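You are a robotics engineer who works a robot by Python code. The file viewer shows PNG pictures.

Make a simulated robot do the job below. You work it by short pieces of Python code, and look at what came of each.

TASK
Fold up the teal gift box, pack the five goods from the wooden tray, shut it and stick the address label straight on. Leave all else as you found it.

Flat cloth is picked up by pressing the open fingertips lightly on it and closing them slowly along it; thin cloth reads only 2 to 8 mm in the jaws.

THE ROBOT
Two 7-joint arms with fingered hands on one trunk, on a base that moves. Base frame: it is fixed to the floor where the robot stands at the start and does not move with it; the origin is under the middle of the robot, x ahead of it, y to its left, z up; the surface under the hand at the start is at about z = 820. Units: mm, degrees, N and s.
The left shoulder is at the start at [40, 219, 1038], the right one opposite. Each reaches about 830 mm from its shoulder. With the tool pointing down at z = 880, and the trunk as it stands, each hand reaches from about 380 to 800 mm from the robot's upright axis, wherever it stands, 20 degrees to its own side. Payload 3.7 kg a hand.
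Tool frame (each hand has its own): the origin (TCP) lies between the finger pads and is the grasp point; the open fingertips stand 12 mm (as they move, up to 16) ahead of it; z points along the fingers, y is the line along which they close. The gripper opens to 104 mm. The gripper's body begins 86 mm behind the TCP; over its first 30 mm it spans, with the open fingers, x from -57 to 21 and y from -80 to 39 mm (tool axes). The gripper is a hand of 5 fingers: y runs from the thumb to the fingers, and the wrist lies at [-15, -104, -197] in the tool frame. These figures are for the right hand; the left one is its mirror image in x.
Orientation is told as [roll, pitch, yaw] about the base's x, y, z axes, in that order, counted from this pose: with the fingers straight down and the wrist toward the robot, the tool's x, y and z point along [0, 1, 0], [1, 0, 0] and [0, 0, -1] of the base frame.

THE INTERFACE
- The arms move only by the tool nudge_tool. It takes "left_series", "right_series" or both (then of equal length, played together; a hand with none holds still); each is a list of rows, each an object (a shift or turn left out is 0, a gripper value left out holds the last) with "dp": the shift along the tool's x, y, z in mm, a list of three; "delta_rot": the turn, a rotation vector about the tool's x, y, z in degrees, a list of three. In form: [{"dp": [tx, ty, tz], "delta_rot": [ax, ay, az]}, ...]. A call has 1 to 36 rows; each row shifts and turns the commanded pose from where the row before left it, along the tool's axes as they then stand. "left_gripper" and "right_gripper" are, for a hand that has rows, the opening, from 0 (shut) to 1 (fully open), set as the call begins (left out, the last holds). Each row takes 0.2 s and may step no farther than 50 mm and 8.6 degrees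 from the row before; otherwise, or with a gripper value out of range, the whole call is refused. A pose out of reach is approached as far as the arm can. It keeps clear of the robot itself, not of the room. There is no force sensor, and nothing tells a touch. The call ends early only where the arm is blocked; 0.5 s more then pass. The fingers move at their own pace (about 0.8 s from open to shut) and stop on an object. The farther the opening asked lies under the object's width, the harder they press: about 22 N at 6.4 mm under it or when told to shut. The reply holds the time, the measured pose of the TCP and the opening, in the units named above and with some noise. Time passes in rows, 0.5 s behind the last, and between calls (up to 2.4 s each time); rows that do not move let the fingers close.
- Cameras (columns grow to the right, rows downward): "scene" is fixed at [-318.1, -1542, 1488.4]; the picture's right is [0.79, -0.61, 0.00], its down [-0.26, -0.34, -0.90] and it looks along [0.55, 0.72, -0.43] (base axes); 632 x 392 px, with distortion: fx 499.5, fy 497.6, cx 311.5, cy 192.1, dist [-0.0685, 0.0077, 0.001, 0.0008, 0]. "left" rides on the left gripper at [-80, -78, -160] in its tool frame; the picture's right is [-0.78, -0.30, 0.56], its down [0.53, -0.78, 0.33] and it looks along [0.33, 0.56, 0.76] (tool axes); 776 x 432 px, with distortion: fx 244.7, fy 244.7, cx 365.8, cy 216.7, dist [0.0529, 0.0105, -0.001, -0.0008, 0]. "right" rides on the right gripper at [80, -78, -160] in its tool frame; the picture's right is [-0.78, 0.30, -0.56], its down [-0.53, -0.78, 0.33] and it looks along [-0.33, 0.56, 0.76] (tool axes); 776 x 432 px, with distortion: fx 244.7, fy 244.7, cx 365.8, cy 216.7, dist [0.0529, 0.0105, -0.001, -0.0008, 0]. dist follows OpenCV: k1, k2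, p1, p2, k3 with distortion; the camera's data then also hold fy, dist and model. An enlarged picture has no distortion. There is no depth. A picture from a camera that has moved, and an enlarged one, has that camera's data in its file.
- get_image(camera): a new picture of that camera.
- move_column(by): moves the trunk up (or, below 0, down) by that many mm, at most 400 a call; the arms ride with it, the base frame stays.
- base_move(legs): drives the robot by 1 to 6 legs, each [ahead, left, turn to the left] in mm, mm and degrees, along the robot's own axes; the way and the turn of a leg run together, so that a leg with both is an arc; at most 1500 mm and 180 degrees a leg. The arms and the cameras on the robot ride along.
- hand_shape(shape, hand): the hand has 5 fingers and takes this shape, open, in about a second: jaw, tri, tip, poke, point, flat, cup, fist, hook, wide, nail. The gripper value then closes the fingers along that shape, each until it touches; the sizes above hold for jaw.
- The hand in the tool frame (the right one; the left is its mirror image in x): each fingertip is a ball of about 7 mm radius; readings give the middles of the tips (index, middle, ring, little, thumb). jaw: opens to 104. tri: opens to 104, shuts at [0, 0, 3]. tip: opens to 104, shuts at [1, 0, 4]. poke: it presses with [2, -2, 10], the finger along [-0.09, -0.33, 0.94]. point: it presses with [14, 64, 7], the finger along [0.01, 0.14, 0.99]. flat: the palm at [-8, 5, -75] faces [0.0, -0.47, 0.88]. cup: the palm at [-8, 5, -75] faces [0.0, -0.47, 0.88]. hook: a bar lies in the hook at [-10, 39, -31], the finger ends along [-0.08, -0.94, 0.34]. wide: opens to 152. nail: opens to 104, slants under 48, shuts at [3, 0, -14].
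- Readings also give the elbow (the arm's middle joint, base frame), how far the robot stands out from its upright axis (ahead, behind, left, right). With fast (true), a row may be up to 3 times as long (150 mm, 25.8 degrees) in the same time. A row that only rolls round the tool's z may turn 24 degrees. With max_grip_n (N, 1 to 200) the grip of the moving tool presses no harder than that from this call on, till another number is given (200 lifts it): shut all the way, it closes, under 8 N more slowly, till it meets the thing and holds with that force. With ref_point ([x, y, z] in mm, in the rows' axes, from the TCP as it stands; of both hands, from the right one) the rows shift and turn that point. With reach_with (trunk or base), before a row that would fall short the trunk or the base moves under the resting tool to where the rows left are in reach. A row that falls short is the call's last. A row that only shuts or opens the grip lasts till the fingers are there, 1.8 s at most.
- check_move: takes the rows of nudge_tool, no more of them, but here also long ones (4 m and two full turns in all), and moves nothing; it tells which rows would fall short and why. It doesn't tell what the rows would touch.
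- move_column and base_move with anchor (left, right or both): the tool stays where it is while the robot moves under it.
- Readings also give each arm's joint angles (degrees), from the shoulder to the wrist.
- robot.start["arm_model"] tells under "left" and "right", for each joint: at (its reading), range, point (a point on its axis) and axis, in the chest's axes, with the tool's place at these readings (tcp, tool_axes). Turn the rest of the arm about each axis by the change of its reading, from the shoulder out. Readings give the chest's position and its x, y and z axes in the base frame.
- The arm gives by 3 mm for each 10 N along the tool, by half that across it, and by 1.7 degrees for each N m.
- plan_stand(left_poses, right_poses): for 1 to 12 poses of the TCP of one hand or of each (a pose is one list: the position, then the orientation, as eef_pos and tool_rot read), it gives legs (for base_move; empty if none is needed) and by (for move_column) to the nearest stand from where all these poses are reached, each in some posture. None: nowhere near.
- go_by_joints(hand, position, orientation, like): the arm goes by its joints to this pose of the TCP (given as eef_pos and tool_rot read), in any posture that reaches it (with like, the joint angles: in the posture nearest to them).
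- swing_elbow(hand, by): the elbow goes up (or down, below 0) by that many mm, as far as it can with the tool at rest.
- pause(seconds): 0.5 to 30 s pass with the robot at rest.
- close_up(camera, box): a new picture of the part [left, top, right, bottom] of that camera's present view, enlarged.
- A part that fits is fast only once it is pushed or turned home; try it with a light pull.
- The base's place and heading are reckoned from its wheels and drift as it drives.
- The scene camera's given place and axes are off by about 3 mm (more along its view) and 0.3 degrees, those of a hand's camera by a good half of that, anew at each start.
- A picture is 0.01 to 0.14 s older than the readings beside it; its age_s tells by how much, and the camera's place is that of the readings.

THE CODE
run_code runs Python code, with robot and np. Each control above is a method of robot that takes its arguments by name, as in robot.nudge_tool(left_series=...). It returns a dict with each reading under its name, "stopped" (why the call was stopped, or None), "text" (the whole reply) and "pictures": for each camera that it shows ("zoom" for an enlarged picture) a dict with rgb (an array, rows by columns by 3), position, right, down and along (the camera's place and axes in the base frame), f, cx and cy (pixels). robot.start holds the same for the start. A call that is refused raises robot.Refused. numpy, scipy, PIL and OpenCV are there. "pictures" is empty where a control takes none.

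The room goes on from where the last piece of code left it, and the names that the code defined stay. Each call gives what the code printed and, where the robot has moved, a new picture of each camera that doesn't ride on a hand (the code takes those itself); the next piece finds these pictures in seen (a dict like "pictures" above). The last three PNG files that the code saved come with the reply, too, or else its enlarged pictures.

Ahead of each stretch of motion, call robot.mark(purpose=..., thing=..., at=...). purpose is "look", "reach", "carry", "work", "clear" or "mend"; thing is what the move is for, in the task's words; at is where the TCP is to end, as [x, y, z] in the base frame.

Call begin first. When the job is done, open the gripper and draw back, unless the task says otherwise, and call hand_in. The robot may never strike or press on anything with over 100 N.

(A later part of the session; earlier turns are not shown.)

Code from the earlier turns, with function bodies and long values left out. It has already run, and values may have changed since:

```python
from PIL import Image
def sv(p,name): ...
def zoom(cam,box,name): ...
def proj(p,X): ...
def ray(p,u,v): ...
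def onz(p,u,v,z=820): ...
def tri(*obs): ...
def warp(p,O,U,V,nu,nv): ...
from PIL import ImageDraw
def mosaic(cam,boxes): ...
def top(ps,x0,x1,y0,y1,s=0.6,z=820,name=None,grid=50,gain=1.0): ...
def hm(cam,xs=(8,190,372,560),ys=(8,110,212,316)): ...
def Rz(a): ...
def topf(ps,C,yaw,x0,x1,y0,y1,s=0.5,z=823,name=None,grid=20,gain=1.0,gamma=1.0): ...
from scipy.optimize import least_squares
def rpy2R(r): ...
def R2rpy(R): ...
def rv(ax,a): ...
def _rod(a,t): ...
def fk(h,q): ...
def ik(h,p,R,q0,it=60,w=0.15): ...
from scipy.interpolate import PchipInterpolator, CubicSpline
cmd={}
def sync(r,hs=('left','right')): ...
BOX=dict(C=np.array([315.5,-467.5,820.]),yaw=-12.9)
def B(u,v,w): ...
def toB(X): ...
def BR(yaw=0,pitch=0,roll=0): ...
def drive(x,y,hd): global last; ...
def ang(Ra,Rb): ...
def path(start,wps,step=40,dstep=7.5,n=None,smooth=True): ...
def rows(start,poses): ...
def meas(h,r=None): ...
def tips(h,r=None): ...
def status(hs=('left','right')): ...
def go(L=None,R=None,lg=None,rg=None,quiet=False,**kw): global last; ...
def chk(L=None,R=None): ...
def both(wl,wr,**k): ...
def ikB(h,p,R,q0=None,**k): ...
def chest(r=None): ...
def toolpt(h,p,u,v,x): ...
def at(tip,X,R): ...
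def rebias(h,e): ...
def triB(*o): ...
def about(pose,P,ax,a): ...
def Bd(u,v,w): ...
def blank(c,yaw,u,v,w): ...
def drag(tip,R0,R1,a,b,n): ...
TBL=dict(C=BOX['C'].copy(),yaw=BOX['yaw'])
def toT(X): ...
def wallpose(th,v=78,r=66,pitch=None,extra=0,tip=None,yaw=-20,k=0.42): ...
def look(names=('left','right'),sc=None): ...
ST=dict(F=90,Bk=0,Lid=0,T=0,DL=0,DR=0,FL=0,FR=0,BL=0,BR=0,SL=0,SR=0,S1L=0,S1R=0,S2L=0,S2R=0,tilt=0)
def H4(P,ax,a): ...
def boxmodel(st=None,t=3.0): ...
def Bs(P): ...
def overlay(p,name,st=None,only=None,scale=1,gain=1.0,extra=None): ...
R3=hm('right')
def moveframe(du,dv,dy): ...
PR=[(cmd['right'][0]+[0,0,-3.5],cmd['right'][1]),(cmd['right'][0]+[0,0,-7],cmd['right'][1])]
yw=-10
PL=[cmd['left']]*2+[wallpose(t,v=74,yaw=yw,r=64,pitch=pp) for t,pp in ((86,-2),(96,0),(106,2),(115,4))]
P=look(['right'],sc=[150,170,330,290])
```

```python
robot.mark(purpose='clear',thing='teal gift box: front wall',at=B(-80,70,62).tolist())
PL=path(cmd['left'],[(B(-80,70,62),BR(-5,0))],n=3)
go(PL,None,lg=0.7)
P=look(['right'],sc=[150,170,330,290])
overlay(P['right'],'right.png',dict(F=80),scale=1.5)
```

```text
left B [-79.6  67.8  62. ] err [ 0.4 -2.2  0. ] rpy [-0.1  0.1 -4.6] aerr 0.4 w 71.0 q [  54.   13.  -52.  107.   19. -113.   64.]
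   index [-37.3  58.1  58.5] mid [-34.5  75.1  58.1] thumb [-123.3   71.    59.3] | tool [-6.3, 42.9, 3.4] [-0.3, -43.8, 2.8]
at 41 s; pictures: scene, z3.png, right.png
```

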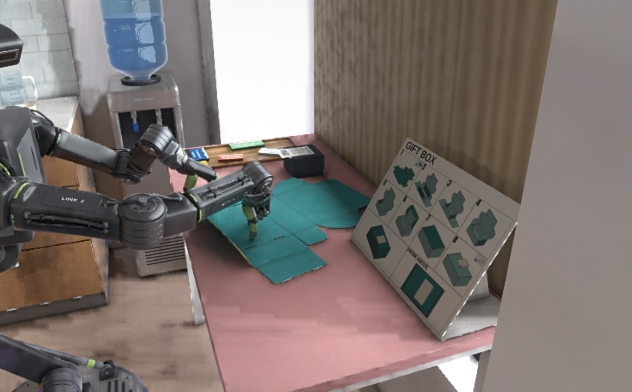

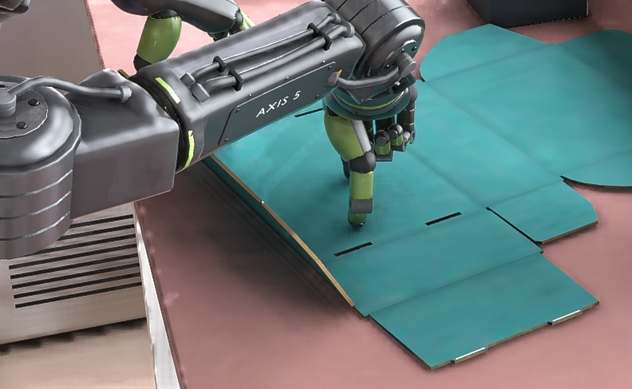

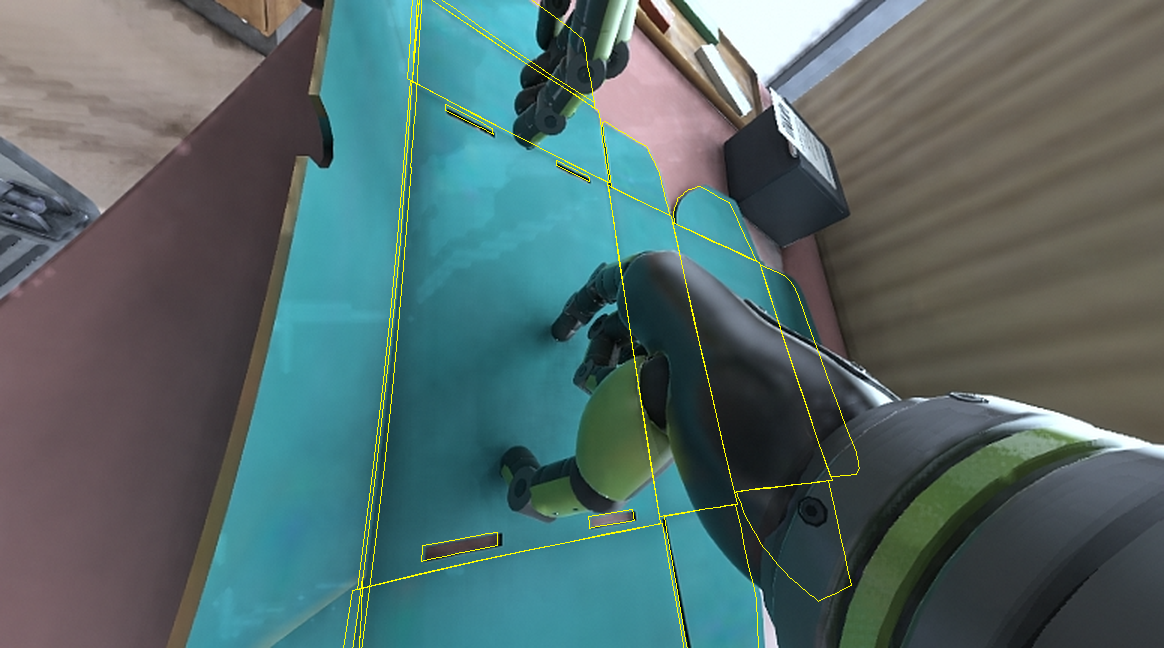

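```python
def fitang(p,uv,key,pt,st=None,rng=(-40,200)):
    """angle of hinge key for which model point pt=(panel,index) lies nearest to pixel uv"""
    best=None
    for a in np.arange(rng[0],rng[1],0.5):
        s=dict(st or {});s[key]=a;X=Bs(boxmodel(s)[pt[0]][pt[1]]);e=np.linalg.norm(proj(p,X)-uv)
        if best is None or e<best[1]:best=(a,round(float(e),1))
    return best
print(fitang(P['right'],np.array([308,156])/1.5,'F',('F',2)))
z1=zoom('left',[310,250,460,350],'z1.png')
z2=zoom('right',[160,0,280,70],'z2.png')
```

```text
(np.float64(62.5), 4.3)
at 41 s; pictures: z1.png, z2.png
```

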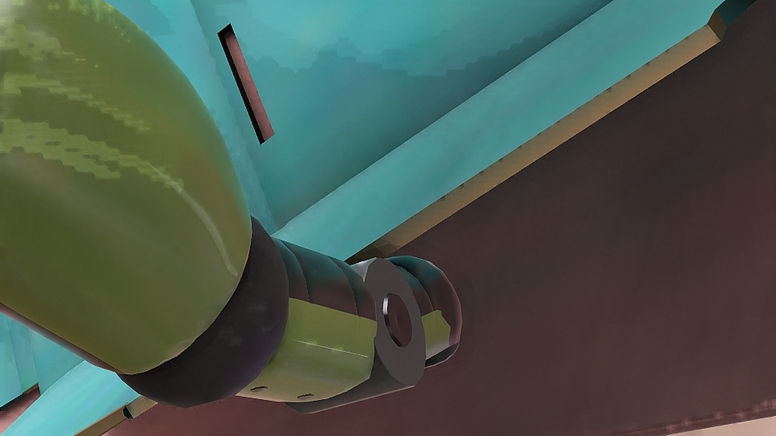

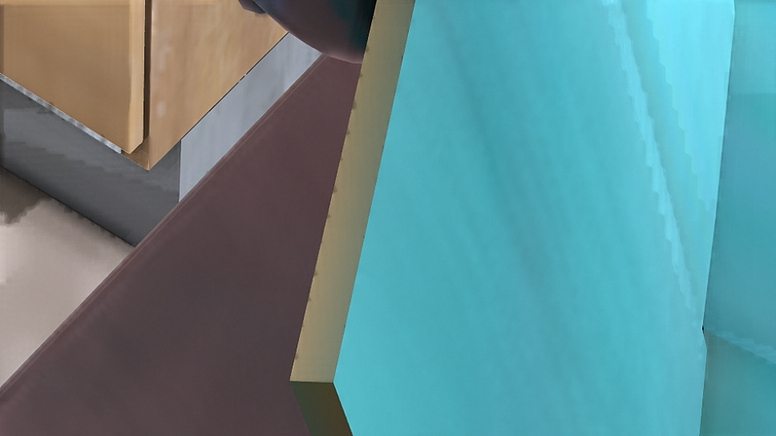

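```python
def inframe(F,u,v,w): return F['C']+Rz(F['yaw'])@np.array([u,v,w],float)
def xfer(pose,Fa,Fb):
    M=Rz(Fb['yaw']-Fa['yaw']); return (Fb['C']+M@(pose[0]-Fa['C']),M@pose[1])
def mixF(Fa,Fb,s): return dict(C=Fa['C']*(1-s)+Fb['C']*s,yaw=Fa['yaw']*(1-s)+Fb['yaw']*s)
print('blank in table frame',toT(BOX['C']),BOX['yaw']-TBL['yaw'])
IXl=np.array([-6.3,42.9,3.4]); THr=np.array([0.7,-39.6,-1.9])
hl=at(IXl,B(-75,66,16),BR(0,0)); hr=at(THr,B(-73,-94,17),BR(65))
PL=path(cmd['left'],[at(IXl,B(-52,62,30),BR(-2,0)),hl],n=4)
PR=[at(THr,B(-25,-94,17),BR(65))]; PR+=path(PR[-1],[hr],n=3)
FT=dict(C=TBL['C']+Rz(TBL['yaw'])@[-1,0,0],yaw=TBL['yaw'])
for s in (0.1,0.3,0.55,0.8,0.95,1):
    F=mixF(BOX,FT,s); PL.append(xfer(hl,BOX,F)); PR.append(xfer(hr,BOX,F))
r=chk(PL,PR)
if 'fall short' not in r['text']:
    robot.mark(purpose='carry',thing='teal gift box (to the table edge)',at=PL[-1][0].tolist())
    go(PL,PR,quiet=True); BOX.update(FT); status()
    R3=hm('right');L3=hm('left')
    _=topf(R3,BOX['C'],BOX['yaw'],-160,260,-300,340,s=0.5,z=823.5,name='b.png',gain=1.1)
    P=look([],sc=[150,170,330,290])
    P['left']=robot.get_image(camera='left')['pictures']['left']
    overlay(P['left'],'left.png',dict(F=60),scale=1.5)
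```

```text
blank in table frame [108.5  -8.6   0. ] 14.600000000000001
every row is in reach
left fingertips at the last pose, as now bent (base frame): [[106.0, -333.0, 835.0], [112.0, -317.0, 835.0], [116.0, -302.0, 839.0], [121.0, -288.0, 852.0], [24.0, -302.0, 836.0]]
right fingertips at the last pose, as now bent (base frame): [[115.0, -427.0, 837.0], [94.0, -464.0, 883.0], [103.0, -478.0, 891.0], [110.0, -486.0, 898.0], [63.0, -485.0, 839.0]]
left B [-117.9   70.6   18.9] err [ 0.  -1.7 -0.5] rpy [0.1 0.3 0.2] aerr 0.4 w 71.0 q [  47.   28.  -63.  137.   23. -115.   75.]
   index [-74.1  65.5  14.9] mid [-73.5  81.6  14.9] thumb [-161.7   70.1   16.3] | tool [-5.2, 43.8, 3.8] [-0.3, -43.8, 2.8]
right B [-54.4 -57.4  16.3] err [1.2 1.  1.2] rpy [-0.1 -0.1 65.1] aerr 0.2 w 64.3 q [ 75.  43. -84. 113.  76. -54.   4.]
   index [-38.7 -22.4  18.5] mid [-47.7 -64.5  63.8] thumb [-72. -94.  18.] | tool [0.5, 38.4, -2.1] [0.5, -40.6, -1.8]
at 43 s; pictures: scene, b.png, z3.png, left.png
```

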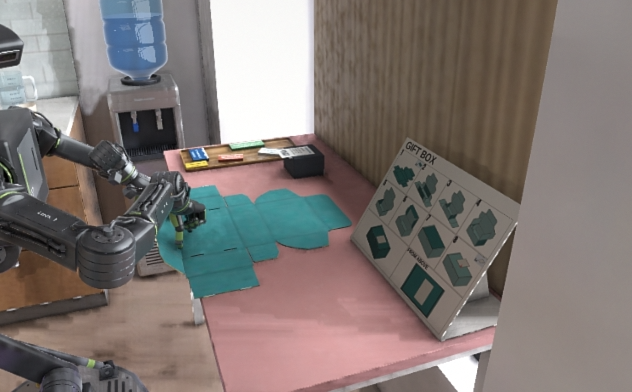

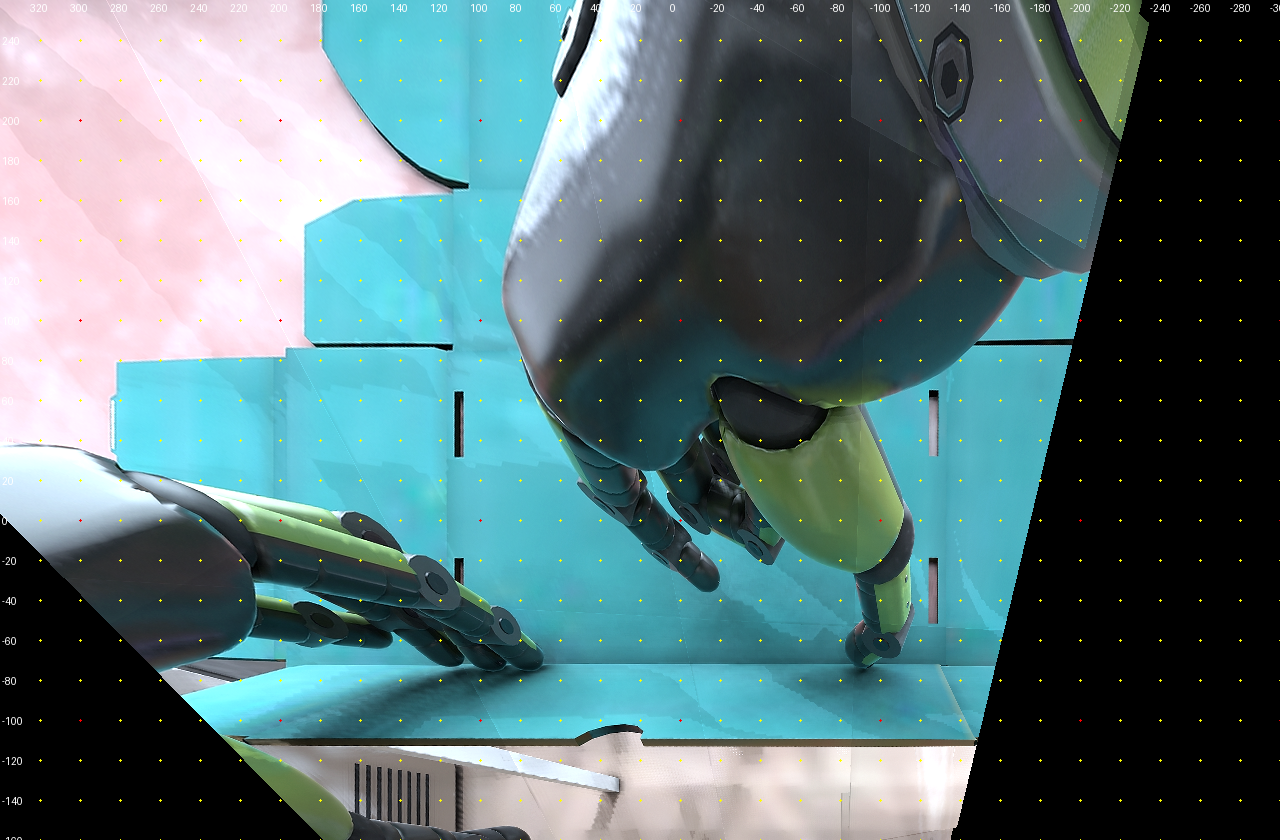

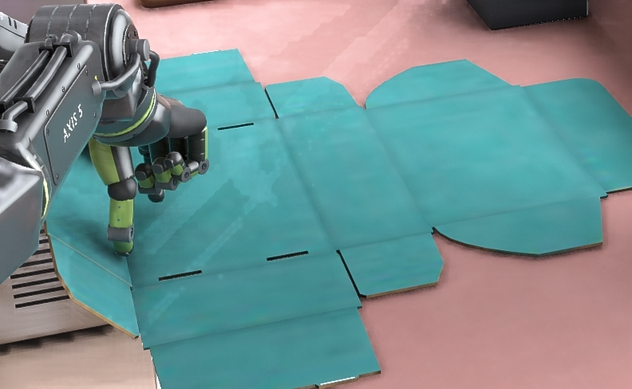

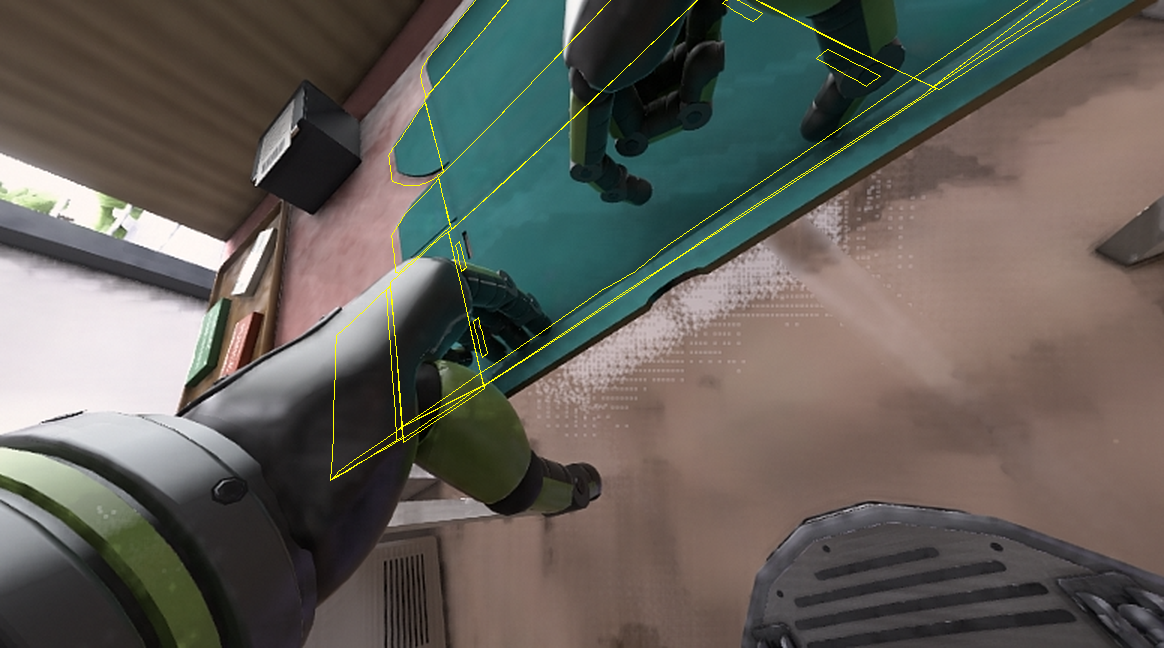

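```python
moveframe(6.5,-8.2,0.1)
rebias('left',[0,-1.5,-0.3]); rebias('right',[1,1,1])
THl=np.array([-0.3,-43.8,2.8])
PR=path(cmd['right'],[(B(0,-55,24),BR(70)),(B(50,-55,16),BR(75))],n=4)+[(B(50,-55,9),BR(75)),(B(50,-55,4),BR(75))]
PL=path(cmd['left'],[wallpose(44,v=70,r=67,yaw=0,pitch=-18)],n=6)
PL+=[wallpose(t,v=70,yaw=0,r=67,pitch=pp) for t,pp in ((55,-15),(70,-9),(86,-3),(102,0),(118,0),(133,0),(146,0))]
r=chk(PL,PR)
if 'fall short' not in r['text']:
    robot.mark(purpose='work',thing='teal gift box: front wall',at=PL[-1][0].tolist())
    go(PL,PR)
    P=look(['right','left'],sc=[130,170,310,290])
    overlay(P['right'],'right.png',dict(F=145),scale=1.5)
```

```text
every row is in reach
left fingertips at the last pose, as now bent (base frame): [[238.0, -382.0, 866.0], [243.0, -366.0, 866.0], [247.0, -351.0, 870.0], [252.0, -336.0, 883.0], [155.0, -351.0, 867.0]]
right fingertips at the last pose, as now bent (base frame): [[214.0, -462.0, 826.0], [200.0, -502.0, 870.0], [211.0, -514.0, 878.0], [220.0, -521.0, 885.0], [172.0, -528.0, 825.0]]
left B [14.8 71.4 51.7] err [-0.3  1.1  1.6] rpy [-0.2  0.7 -0.2] aerr 0.8 w 73.5 q [  60.   25.  -58.  110.   33. -100.   63.]
   index [58.5 66.  47.4] mid [59.2 82.1 47.3] thumb [-32.3  72.3  49.4] | tool [-5.2, 43.8, 3.8] [0.8, -47.0, 2.9]
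right B [ 51.2 -53.9   9.2] err [1.2 1.1 5.2] rpy [-0.3 -0.3 74.7] aerr 0.5 w 64.3 q [ 75.  30. -78.  79.  96. -59. -34.]
   index [ 60.8 -16.8  11.5] mid [ 58.8 -59.9  56.7] thumb [ 40.6 -91.9  12.7] | tool [0.5, 38.4, -2.1] [0.2, -39.4, -3.7]
at 46 s; pictures: scene, left.png, z3.png, right.png
```

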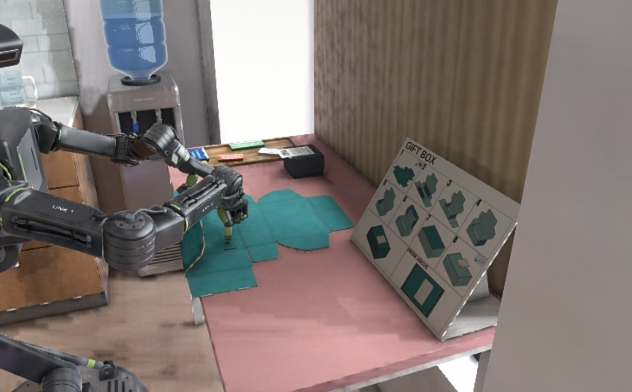

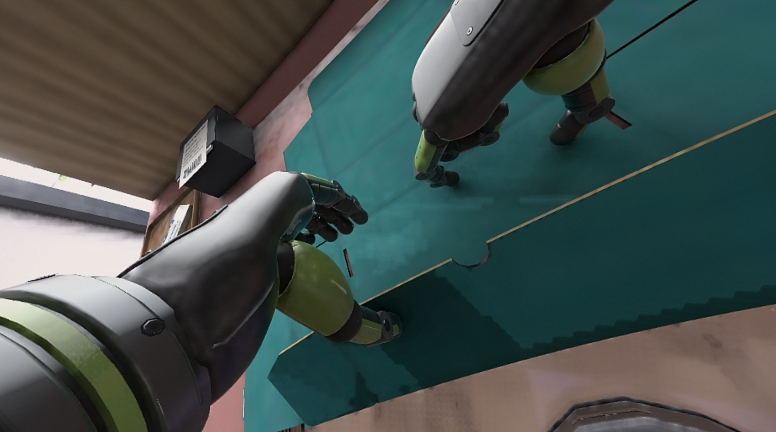

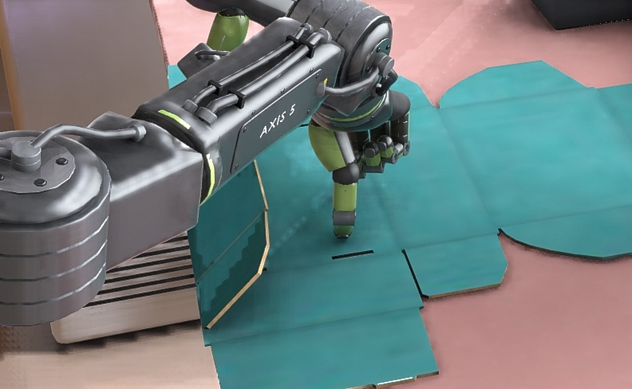

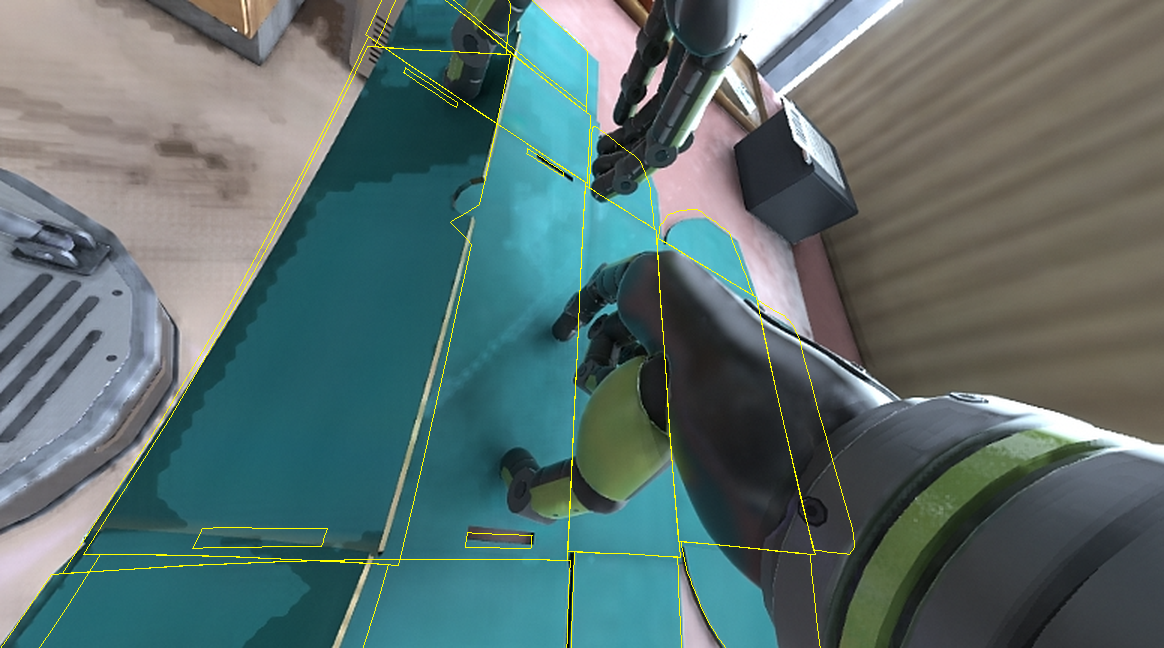

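```python
def fit(obs,keys,st=None,frame=True,apply=True):
    """obs: (picture,(u,v),panel,index or function) ; fits frame and hinge angles"""
    C0_,y0_=BOX['C'].copy(),BOX['yaw']; s0=dict(ST); s0.update(st or {})
    def res(x):
        s=dict(s0); s.update({k:x[3+i] for i,k in enumerate(keys)}); M=boxmodel(s); out=[]
        for p,uv,n,i in obs:
            P=M[n].mean(0) if i is None else (M[n][i] if isinstance(i,int) else M[n][list(i)].mean(0))
            X=C0_+Rz(y0_)@np.array([x[0],x[1],0])+Rz(y0_+x[2])@P
            d=(X-p['position'])@p['along']
            out+=list((proj(p,X)-np.array(uv))*d/p['f'])
        return np.r_[out,np.array(x[:3])*(0.01 if frame else 100)]
    o=least_squares(res,[0,0,0]+[s0[k] for k in keys])
    print('frame',o.x[:3],{k:round(o.x[3+i],1) for i,k in enumerate(keys)},'res mm',o.fun[:-3])
    if apply:
        if frame: moveframe(*o.x[:3])
        for i,k in enumerate(keys): ST[k]=float(o.x[3+i])
    return o.x
pr=P['right'];f=lambda u,v:(u/1.5,v/1.5)
_=fit([(pr,f(474,218),'F',2),(pr,f(485,180),'F',4),(pr,f(385,553),'F',1),(pr,f(501,535),'slotR1',None),(pr,f(557,168),'slotL1',None),(P['left'],(349,262),'slotL1',None),(P['left'],(487,240),'F',2),(P['left'],(451,258),'F',4)],['F'],dict(F=137))
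```

```text
frame [ 5.   2.9 -2. ] {'F': np.float64(135.6)} res mm [ 0.3  0.6 -0.   0.  -0.8  0.   0.7  0.8 -0.8 -0.  -1.3 -0.2 -0.6  0.6  0.2 -0.1]
at 46 s; pictures: none, as the robot has not moved
```

```python
print(tips('left')[4])
PL=[wallpose(t,v=69,yaw=2,r=69,pitch=0) for t in (144,152)]
go(PL,None)
P=look(['right'])
overlay(P['right'],'right.png',dict(F=148),scale=1.5)
```

```text
[-39.6  68.1  49.4]
left B [19.2 71.  49.3] err [-2.1  0.2  3.7] rpy [-0.3  0.8  1.8] aerr 0.9 w 72.2 q [ 60.  25. -58. 107.  33. -98.  61.]
   index [63.  67.1 44.9] mid [63.1 83.2 44.8] thumb [-28.5  69.9  47.1] | tool [-5.2, 43.8, 3.8] [0.4, -47.6, 2.9]
at 47 s; pictures: scene, right.png
```

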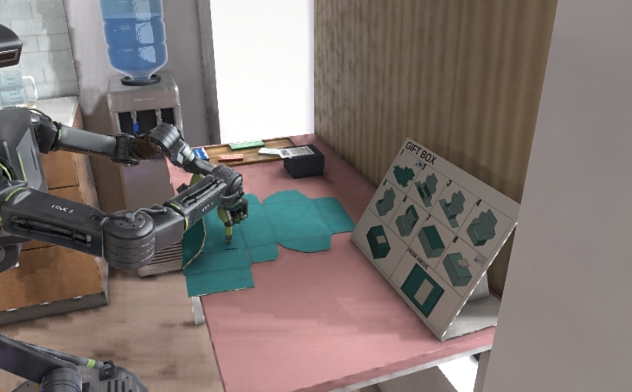

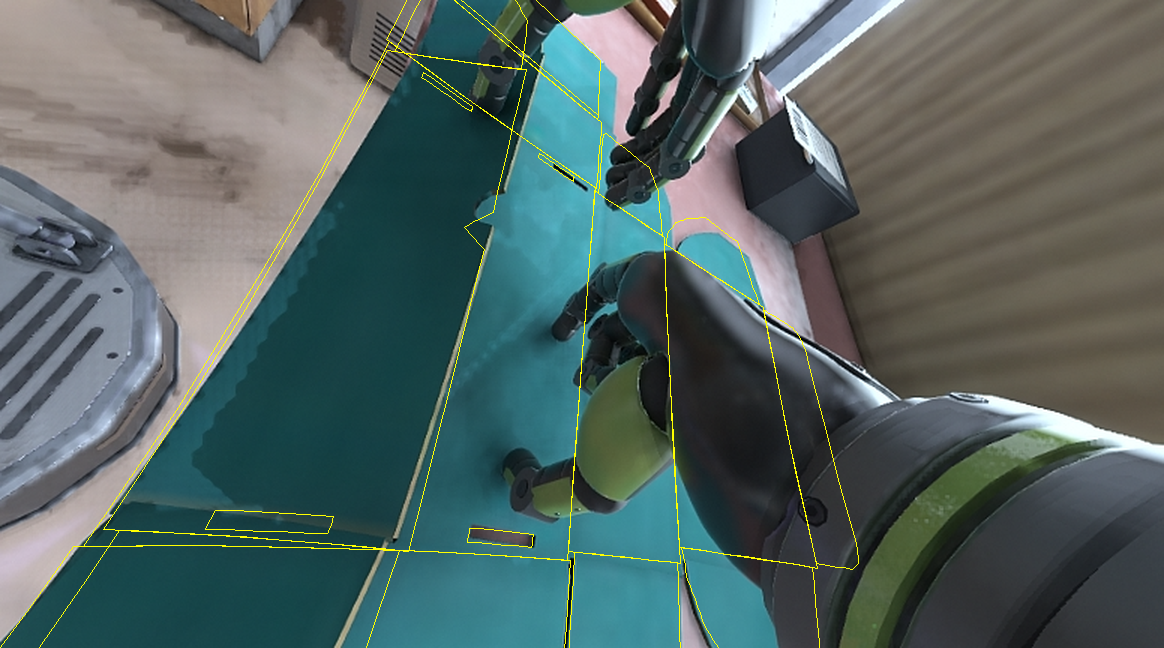

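```python
pr=P['right']
_=fit([(pr,f(493,226),'F',2),(pr,f(505,190),'F',4),(pr,f(398,541),'F',1),(pr,f(502,538),'slotR1',None),(pr,f(572,177),'slotL1',None)],['F'],dict(F=137))
status(); print(toT(BOX['C']),BOX['yaw']-TBL['yaw'])
z1=zoom('left',[330,270,450,360],'z1.png')
z3=zoom('scene',[165,200,270,300],'z3.png')
```

```text
frame [ 7.4  2.3 -3.1] {'F': np.float64(137.5)} res mm [ 0.3  0.4 -0.   0.1 -0.9 -0.4  0.8 -0.3 -0.6  0.5]
left B [ 8.  69.3 49.3] err [-2.1  0.1  3.7] rpy [-0.3  0.8  4.8] aerr 0.9 w 72.2 q [ 60.  25. -58. 107.  33. -98.  61.]
   index [52.1 67.7 44.9] mid [51.3 83.8 44.8] thumb [-39.5  65.6  47.1] | tool [-5.2, 43.8, 3.8] [0.4, -47.6, 2.9]
right B [ 44.  -55.    9.3] err [1.3 1.4 5.3] rpy [-0.5  0.  79.6] aerr 0.6 w 64.4 q [ 75.  30. -78.  78.  96. -59. -34.]
   index [ 50.4 -17.2  11.4] mid [ 52.  -60.1  56.9] thumb [ 39.  -95.4  12.1] | tool [0.5, 38.4, -2.1] [-2.4, -40.6, -2.8]
[18.  -3.3  0. ] -4.924881043534075
at 47 s; pictures: z1.png, z3.png
```

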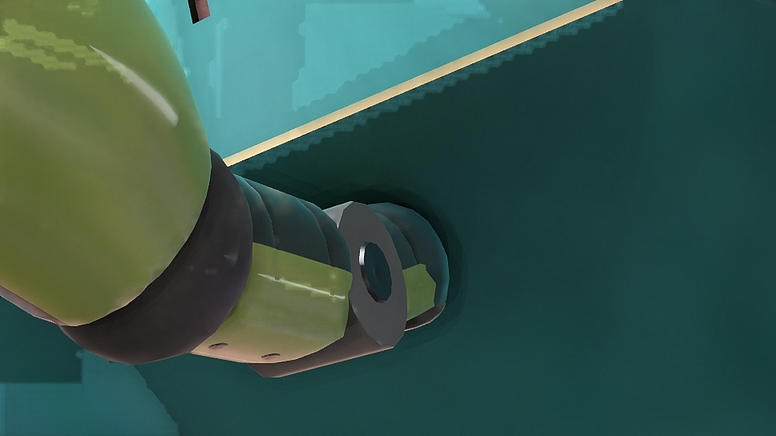

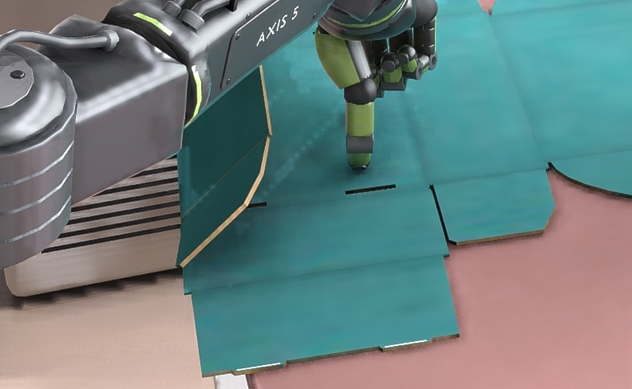

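```python
PL=[wallpose(t,v=66,yaw=3,r=64,pitch=pp) for t,pp in ((125,0),(105,0),(85,-3),(65,-8),(50,-12))]
robot.mark(purpose='clear',thing='teal gift box: front wall',at=PL[-1][0].tolist())
go(PL,None)
P=look(['right'],sc=[130,170,310,290])
overlay(P['right'],'right.png',dict(F=70),scale=1.5)
```

```text
left B [-88.4  69.2  53.8] err [ 0.   0.7 -0.3] rpy [  0.1 -12.    3.2] aerr 0.3 w 72.6 q [  53.   31.  -66.  135.   17. -107.   73.]
   index [-44.5  66.5  59.2] mid [-44.8  82.6  59.3] thumb [-131.5   66.6   41.2] | tool [-5.2, 43.8, 3.8] [-0.2, -44.9, 3.3]
at 49 s; pictures: scene, z3.png, right.png
```

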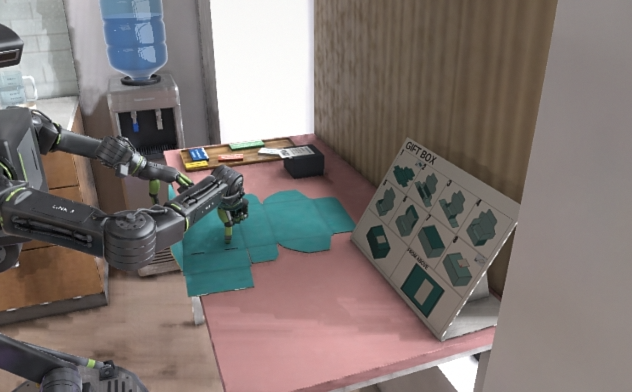

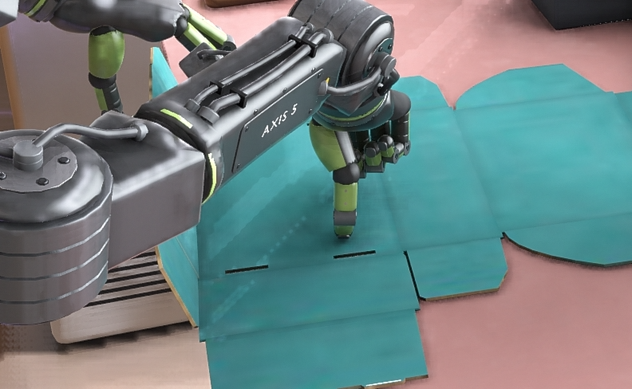

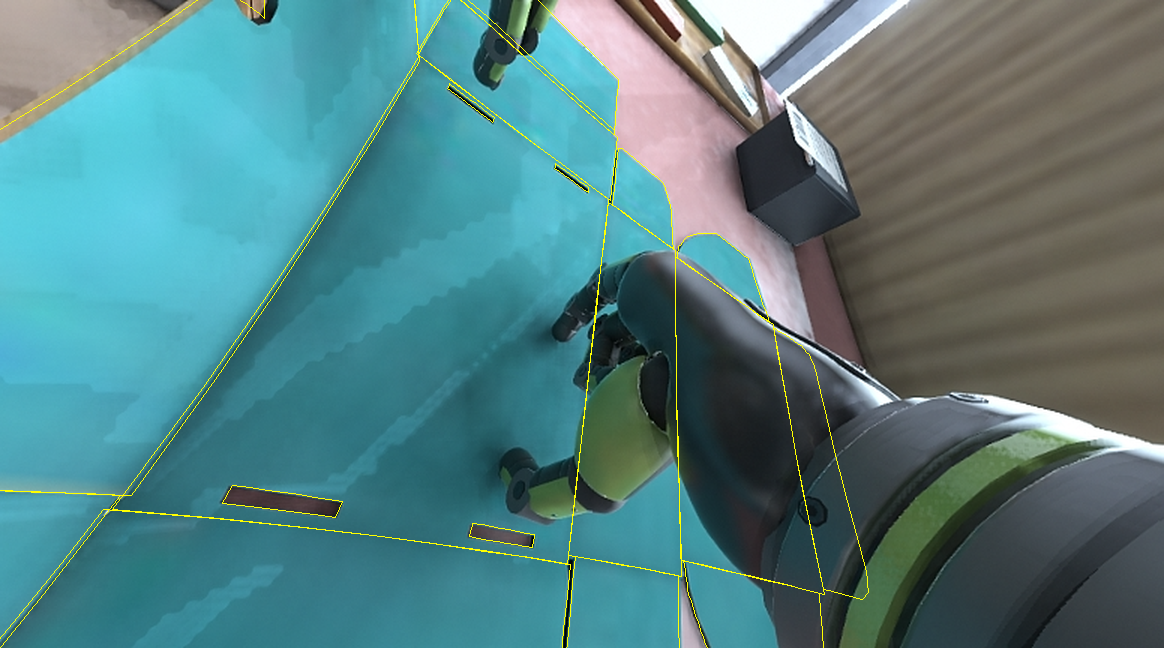

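```python
THl=np.array([0,-45.5,3.0])
PR=[(cmd['right'][0]+[0,0,-2.5],cmd['right'][1])]
PL=[wallpose(t,v=v_,yaw=3,r=r_,pitch=pp) for t,v_,r_,pp in ((58,48,66,-10),(68,34,66,-7),(84,32,66,-3),(100,32,65,0),(116,32,64,0),(132,32,63,0),(146,32,62,0),(156,32,61,0),(162,32,61,0))]
r=chk(PL,PR)
if 'fall short' not in r['text']:
    robot.mark(purpose='work',thing='teal gift box: front wall',at=PL[-1][0].tolist())
    go(PL,PR)
    P=look(['right'],sc=[130,170,310,290])
    overlay(P['right'],'right.png',dict(F=158),scale=1.5)
```

```text
every row is in reach
left fingertips at the last pose, as now bent (base frame): [[249.0, -422.0, 848.0], [254.0, -406.0, 848.0], [259.0, -390.0, 852.0], [264.0, -376.0, 865.0], [166.0, -387.0, 850.0]]
right fingertips at the last pose, as now bent (base frame): [[214.0, -462.0, 823.0], [200.0, -502.0, 868.0], [211.0, -514.0, 876.0], [220.0, -521.0, 883.0], [172.0, -528.0, 824.0]]
left B [17.1 33.1 43.8] err [-4.4 -1.2 10.9] rpy [-0.3  1.7  2.9] aerr 1.7 w 76.5 q [ 61.  18. -59. 101.  32. -97.  60.]
   index [61.  30.2 38.7] mid [60.8 46.3 38.6] thumb [-34.2  32.5  43.5] | tool [-5.2, 43.8, 3.8] [2.0, -51.3, 1.8]
right B [ 42.2 -56.8  10.4] err [-0.4 -0.4  8.9] rpy [-0.5 -0.2 79.8] aerr 0.6 w 64.1 q [ 74.  30. -78.  78.  96. -59. -35.]
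   index [ 49.4 -17.5  12.1] mid [ 50.2 -62.   58. ] thumb [ 36.1 -95.6  13.6] | tool [-0.1, 40.0, -1.6] [-0.9, -39.2, -3.3]
at 51 s; pictures: scene, z3.png, right.png
```

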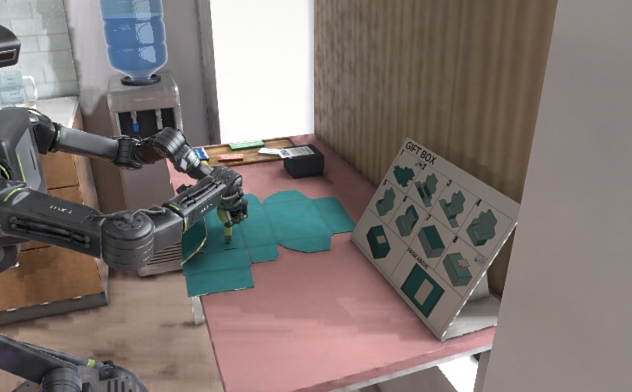

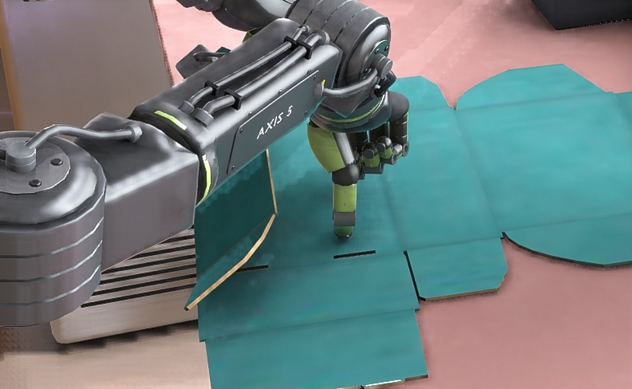

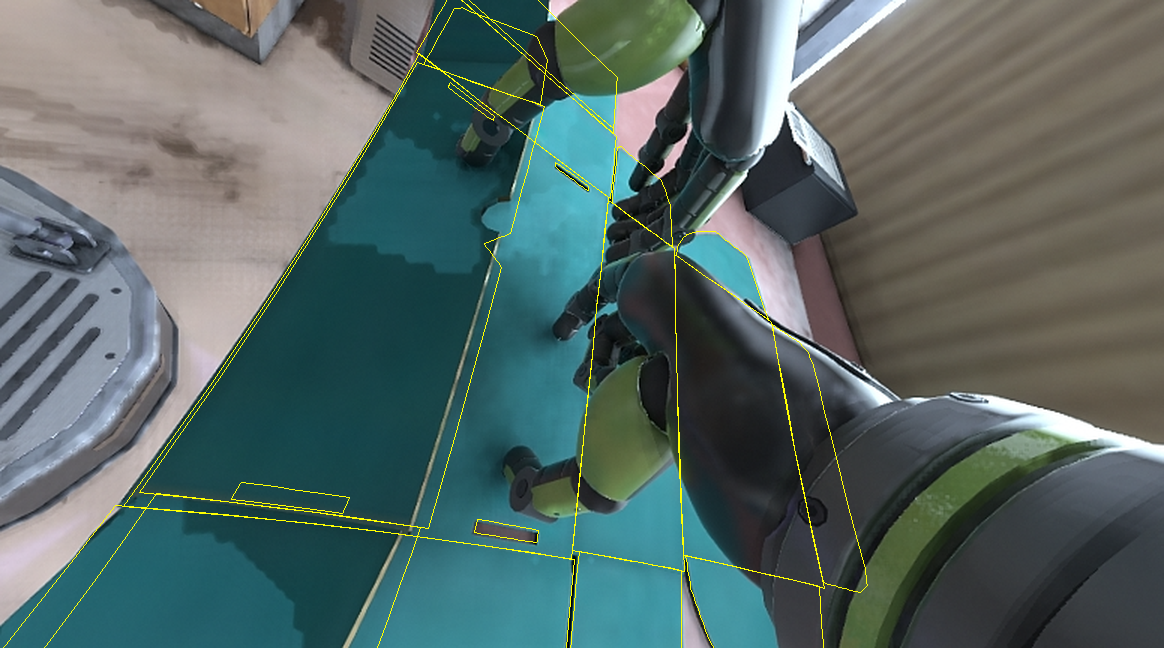

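```python
pr=P['right']
_=fit([(pr,f(501,234),'F',2),(pr,f(514,199),'F',4),(pr,f(413,533),'F',1),(pr,f(506,532),'slotR1',None),(pr,f(572,177),'slotL1',None)],['F'],dict(F=143))
PL=[wallpose(t,v=v_,yaw=2,r=r_,pitch=pp) for t,v_,r_,pp in ((145,32,61,0),(128,32,62,0),(108,32,62,0),(88,32,62,-3),(70,32,62,-7),(58,32,62,-10))]
PR=[(cmd['right'][0]+[0,0,3],cmd['right'][1])]
robot.mark(purpose='clear',thing='teal gift box: front wall',at=PL[-1][0].tolist())
go(PL,PR)
P=look(['right'],sc=[130,170,310,290])
overlay(P['right'],'right.png',dict(F=77),scale=1.5)
```

```text
frame [ 0.3 -0.5 -0.1] {'F': np.float64(141.6)} res mm [-0.1  0.3 -1.4  0.  -0.1 -0.7  0.8  0.2  0.4  0.4]
left B [-77.5  34.5  59.8] err [0.2 0.9 0.7] rpy [-0.3 -9.7  2.5] aerr 0.6 w 70.0 q [  56.   24.  -66.  129.   20. -108.   73.]
   index [-33.5  31.2  63.5] mid [-33.6  47.3  63.5] thumb [-120.4   32.5   49.1] | tool [-5.2, 43.8, 3.8] [-0.1, -44.1, 3.3]
right B [ 44.5 -55.9   8.4] err [ 2.1 -0.   3.9] rpy [-0.2 -0.4 79.9] aerr 0.5 w 63.7 q [ 74.  30. -78.  78.  96. -59. -34.]
   index [ 51.7 -18.7  11.3] mid [ 52.8 -61.2  55.9] thumb [ 38.6 -94.7  11.4] | tool [-0.6, 37.9, -2.6] [-0.9, -39.2, -3.3]
at 54 s; pictures: scene, z3.png, right.png
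```

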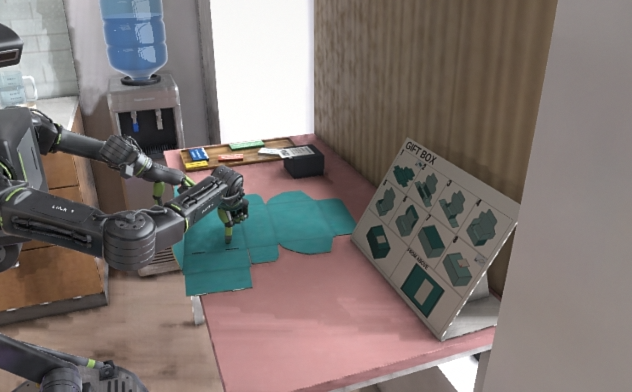

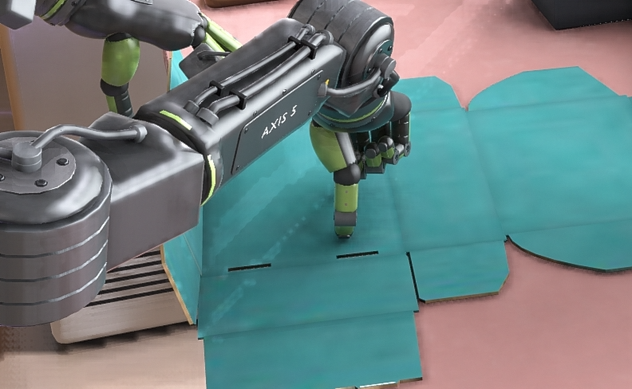

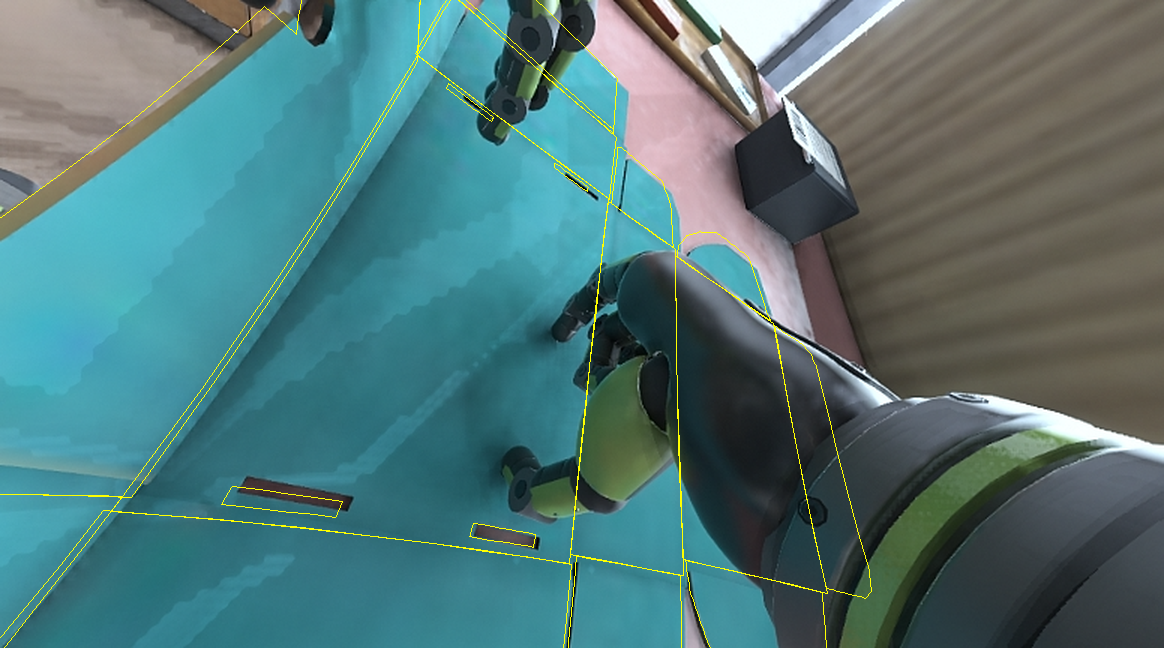

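```python
pr=P['right']
_=fit([(pr,f(297,3),'F',2),(pr,f(295,494),'slotR-1',None),(pr,f(507,536),'slotR1',None),(pr,f(582,186),'slotL1',None),(pr,f(621,211),'base',2)],['F'],dict(F=77))
overlay(P['right'],'right.png',scale=1.5)
P['left']=robot.get_image(camera='left')['pictures']['left'];overlay(P['left'],'left.png',scale=1.5)
print(toT(BOX['C']),BOX['yaw']-TBL['yaw'])
```

```text
frame [ 6.7  1.4 -2.9] {'F': np.float64(75.0)} res mm [-1.   1.8  0.1 -1.3 -0.8  0.5  1.7  1.3 -1.1 -1.8]
[25.1 -2.9  0. ] -7.947347142726031
at 54 s; pictures: right.png, left.png
```

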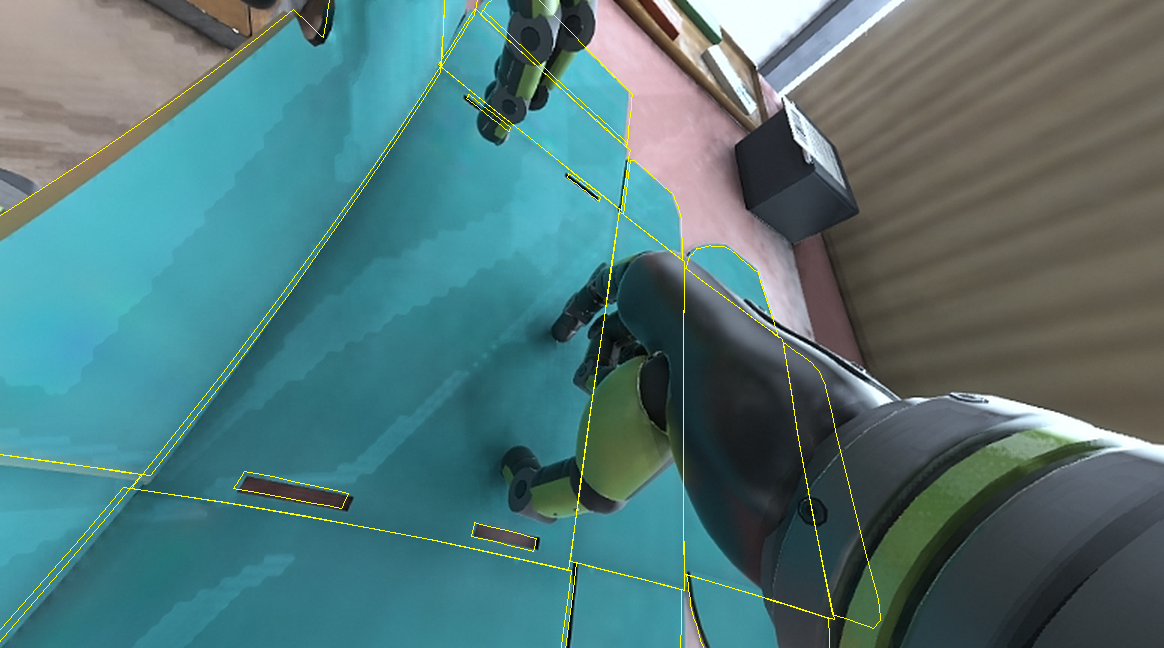

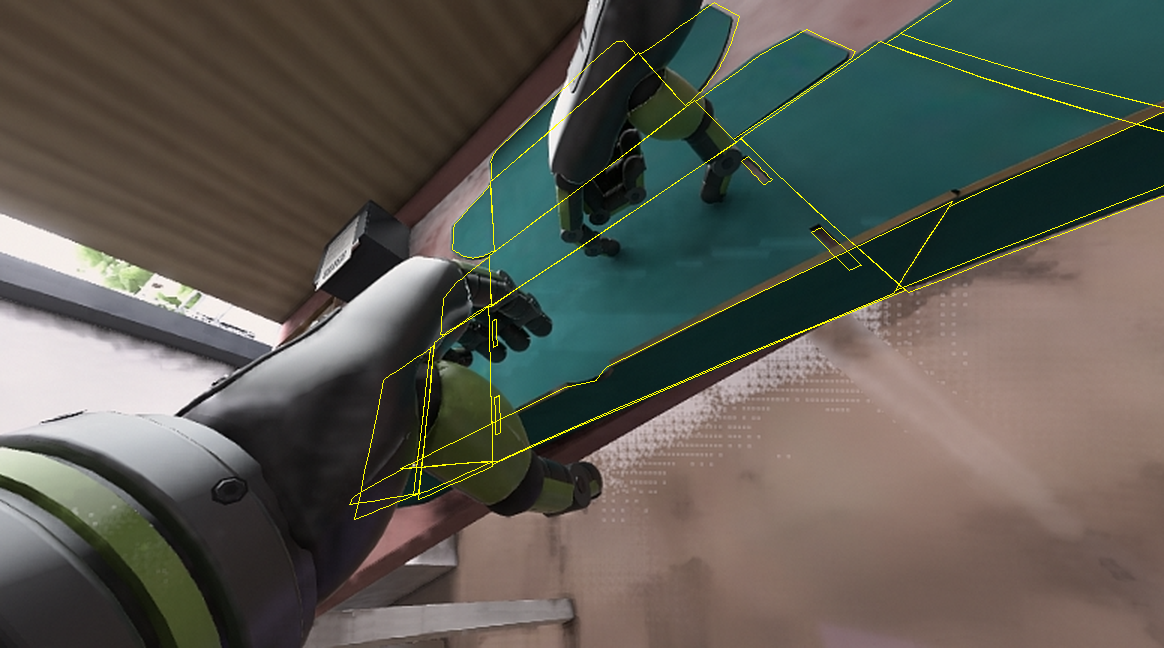

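```python
ST['F']=75
rebias('left',[0.2,0.8,0.5])
pr_,Rr=cmd['right']
PR=path(cmd['right'],[(pr_+[0,0,22],Rr),(B(80,-112,40),BR(60))],n=3)
robot.mark(purpose='reach',thing='teal gift box (turn it on the table)',at=B(80,-112,-10).tolist())
go(None,PR)
r=robot.hand_shape(shape='flat',hand='right'); last=r; sync(r,['right'])
print(np.array(r['right_fingertips'])); print(tips('right'))
P=look(['left'],sc=[150,150,330,290])
```

```text
right B [  80.3 -113.4   39.5] err [ 0.3 -1.4 -0.5] rpy [ 0.2  0.1 59.9] aerr 0.2 w 64.8 q [ 79.  38. -80.  83.  88. -56. -11.]
   index [100.4 -79.   39.9] mid [  86.7 -121.    87. ] thumb [  60.  -148.1   41.6] | tool [-0.2, 39.8, -0.5] [0.2, -40.2, -2.0]
[[ 11.3  91.5 -20.1]
 [-11.   98.3 -12.4]
 [-32.7  93.2 -18.7]
 [-54.   66.2 -26.5]
 [ 49.1  51.  -44.5]]
[[116.4 -28.   59.2]
 [139.1 -33.3  51.4]
 [155.4 -48.5  57.7]
 [160.4 -82.6  65.5]
 [ 63.6 -44.2  83.9]]
at 56 s; pictures: scene, left.png, z3.png
```

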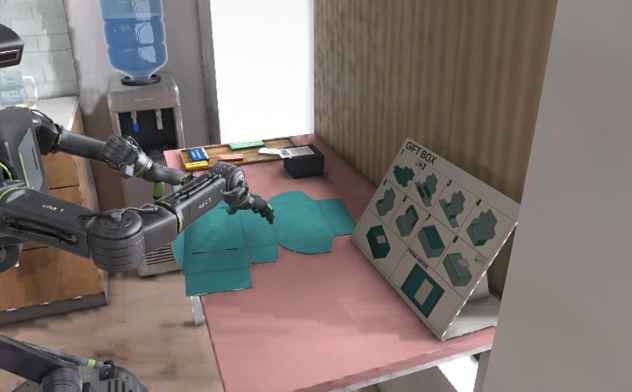

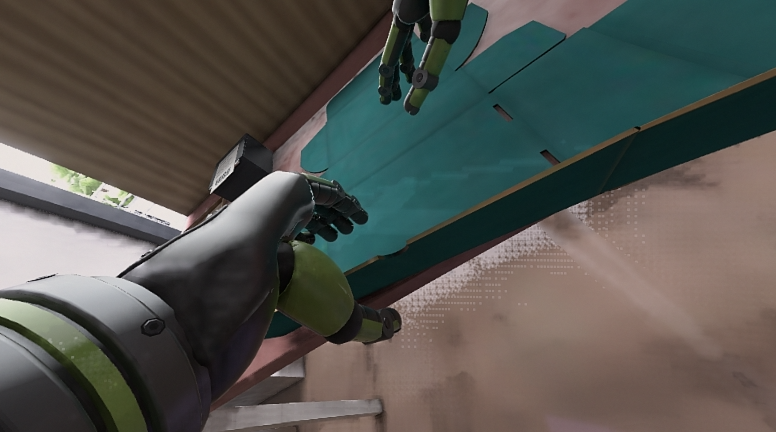

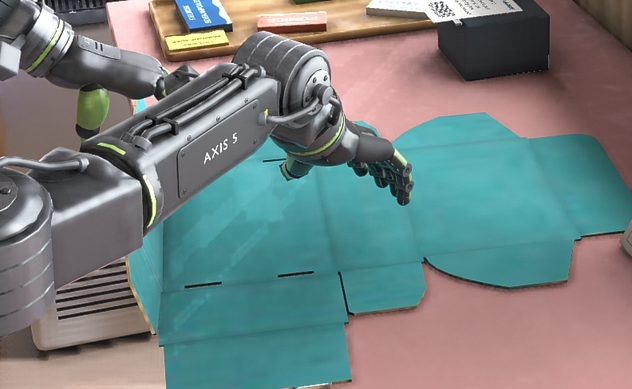

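```python
MF=np.array([-11,98.3,-12.4])
def fwall(v,r=62,th=None,yaw=0):
    th=ST['F'] if th is None else th; t=np.radians(th)
    return (B(-79-r*np.cos(t),v,1.5+r*np.sin(t)),BR(yaw,th-90))
gl=fwall(-42,61)
hr=at(MF,B(135,-25,7.5),BR(60))
PL=path(cmd['left'],[gl],n=4); PR=path(cmd['right'],[at(MF,B(135,-25,19),BR(60))],n=2)+[at(MF,B(135,-25,12),BR(60)),hr]
def TF(u,v,yaw): return dict(C=inframe(TBL,u,v,0),yaw=TBL['yaw']+yaw)
c=toT(BOX['C']); y0=BOX['yaw']-TBL['yaw']
ys=np.array([y0,-22,-45,-70,-90]); fu=PchipInterpolator(-ys,[c[0],8,6,18,29]); fv=PchipInterpolator(-ys,[c[1],48,62,62,60])
TL_,TR_=[],[]
for s in (0.03,0.08,0.15,0.23,0.32,0.41,0.5,0.59,0.68,0.77,0.86,0.94,0.985,1):
    y=y0+(-90-y0)*s; F=TF(float(fu(-y)),float(fv(-y)),y)
    TL_.append(xfer(gl,BOX,F)); TR_.append(at(MF,inframe(F,135,-25,7.5),Rz(F['yaw'])@rpy2R([0,0,60+35*s])))
    T=np.array([toT(inframe(F,*p)) for p in [(389,92,0),(383,106,0),(389,-92,0),(389,0,0),(383,-106,0)]])
    d=min(np.hypot(max(0,354-t[0]),max(0,t[1]+181)) for t in T); print(round(y),round(d),end='; ')
F90=F
print(); r=chk(PL+TL_,PR+TR_)
```

```text
-10 16; -15 10; -20 13; -27 41; -34 33; -42 53; -49 25; -56 44; -64 75; -71 111; -79 151; -85 189; -89 212; -90 219; 
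every row is in reach
left fingertips at the last pose, as now bent (base frame): [[174.0, -306.0, 887.0], [190.0, -311.0, 887.0], [206.0, -315.0, 891.0], [221.0, -316.0, 903.0], [204.0, -226.0, 865.0]]
right fingertips at the last pose, as now bent (base frame): [[138.0, -467.0, 835.0], [142.0, -490.0, 828.0], [131.0, -510.0, 834.0], [100.0, -527.0, 842.0], [107.0, -421.0, 860.0]]
at 56 s; pictures: scene
```

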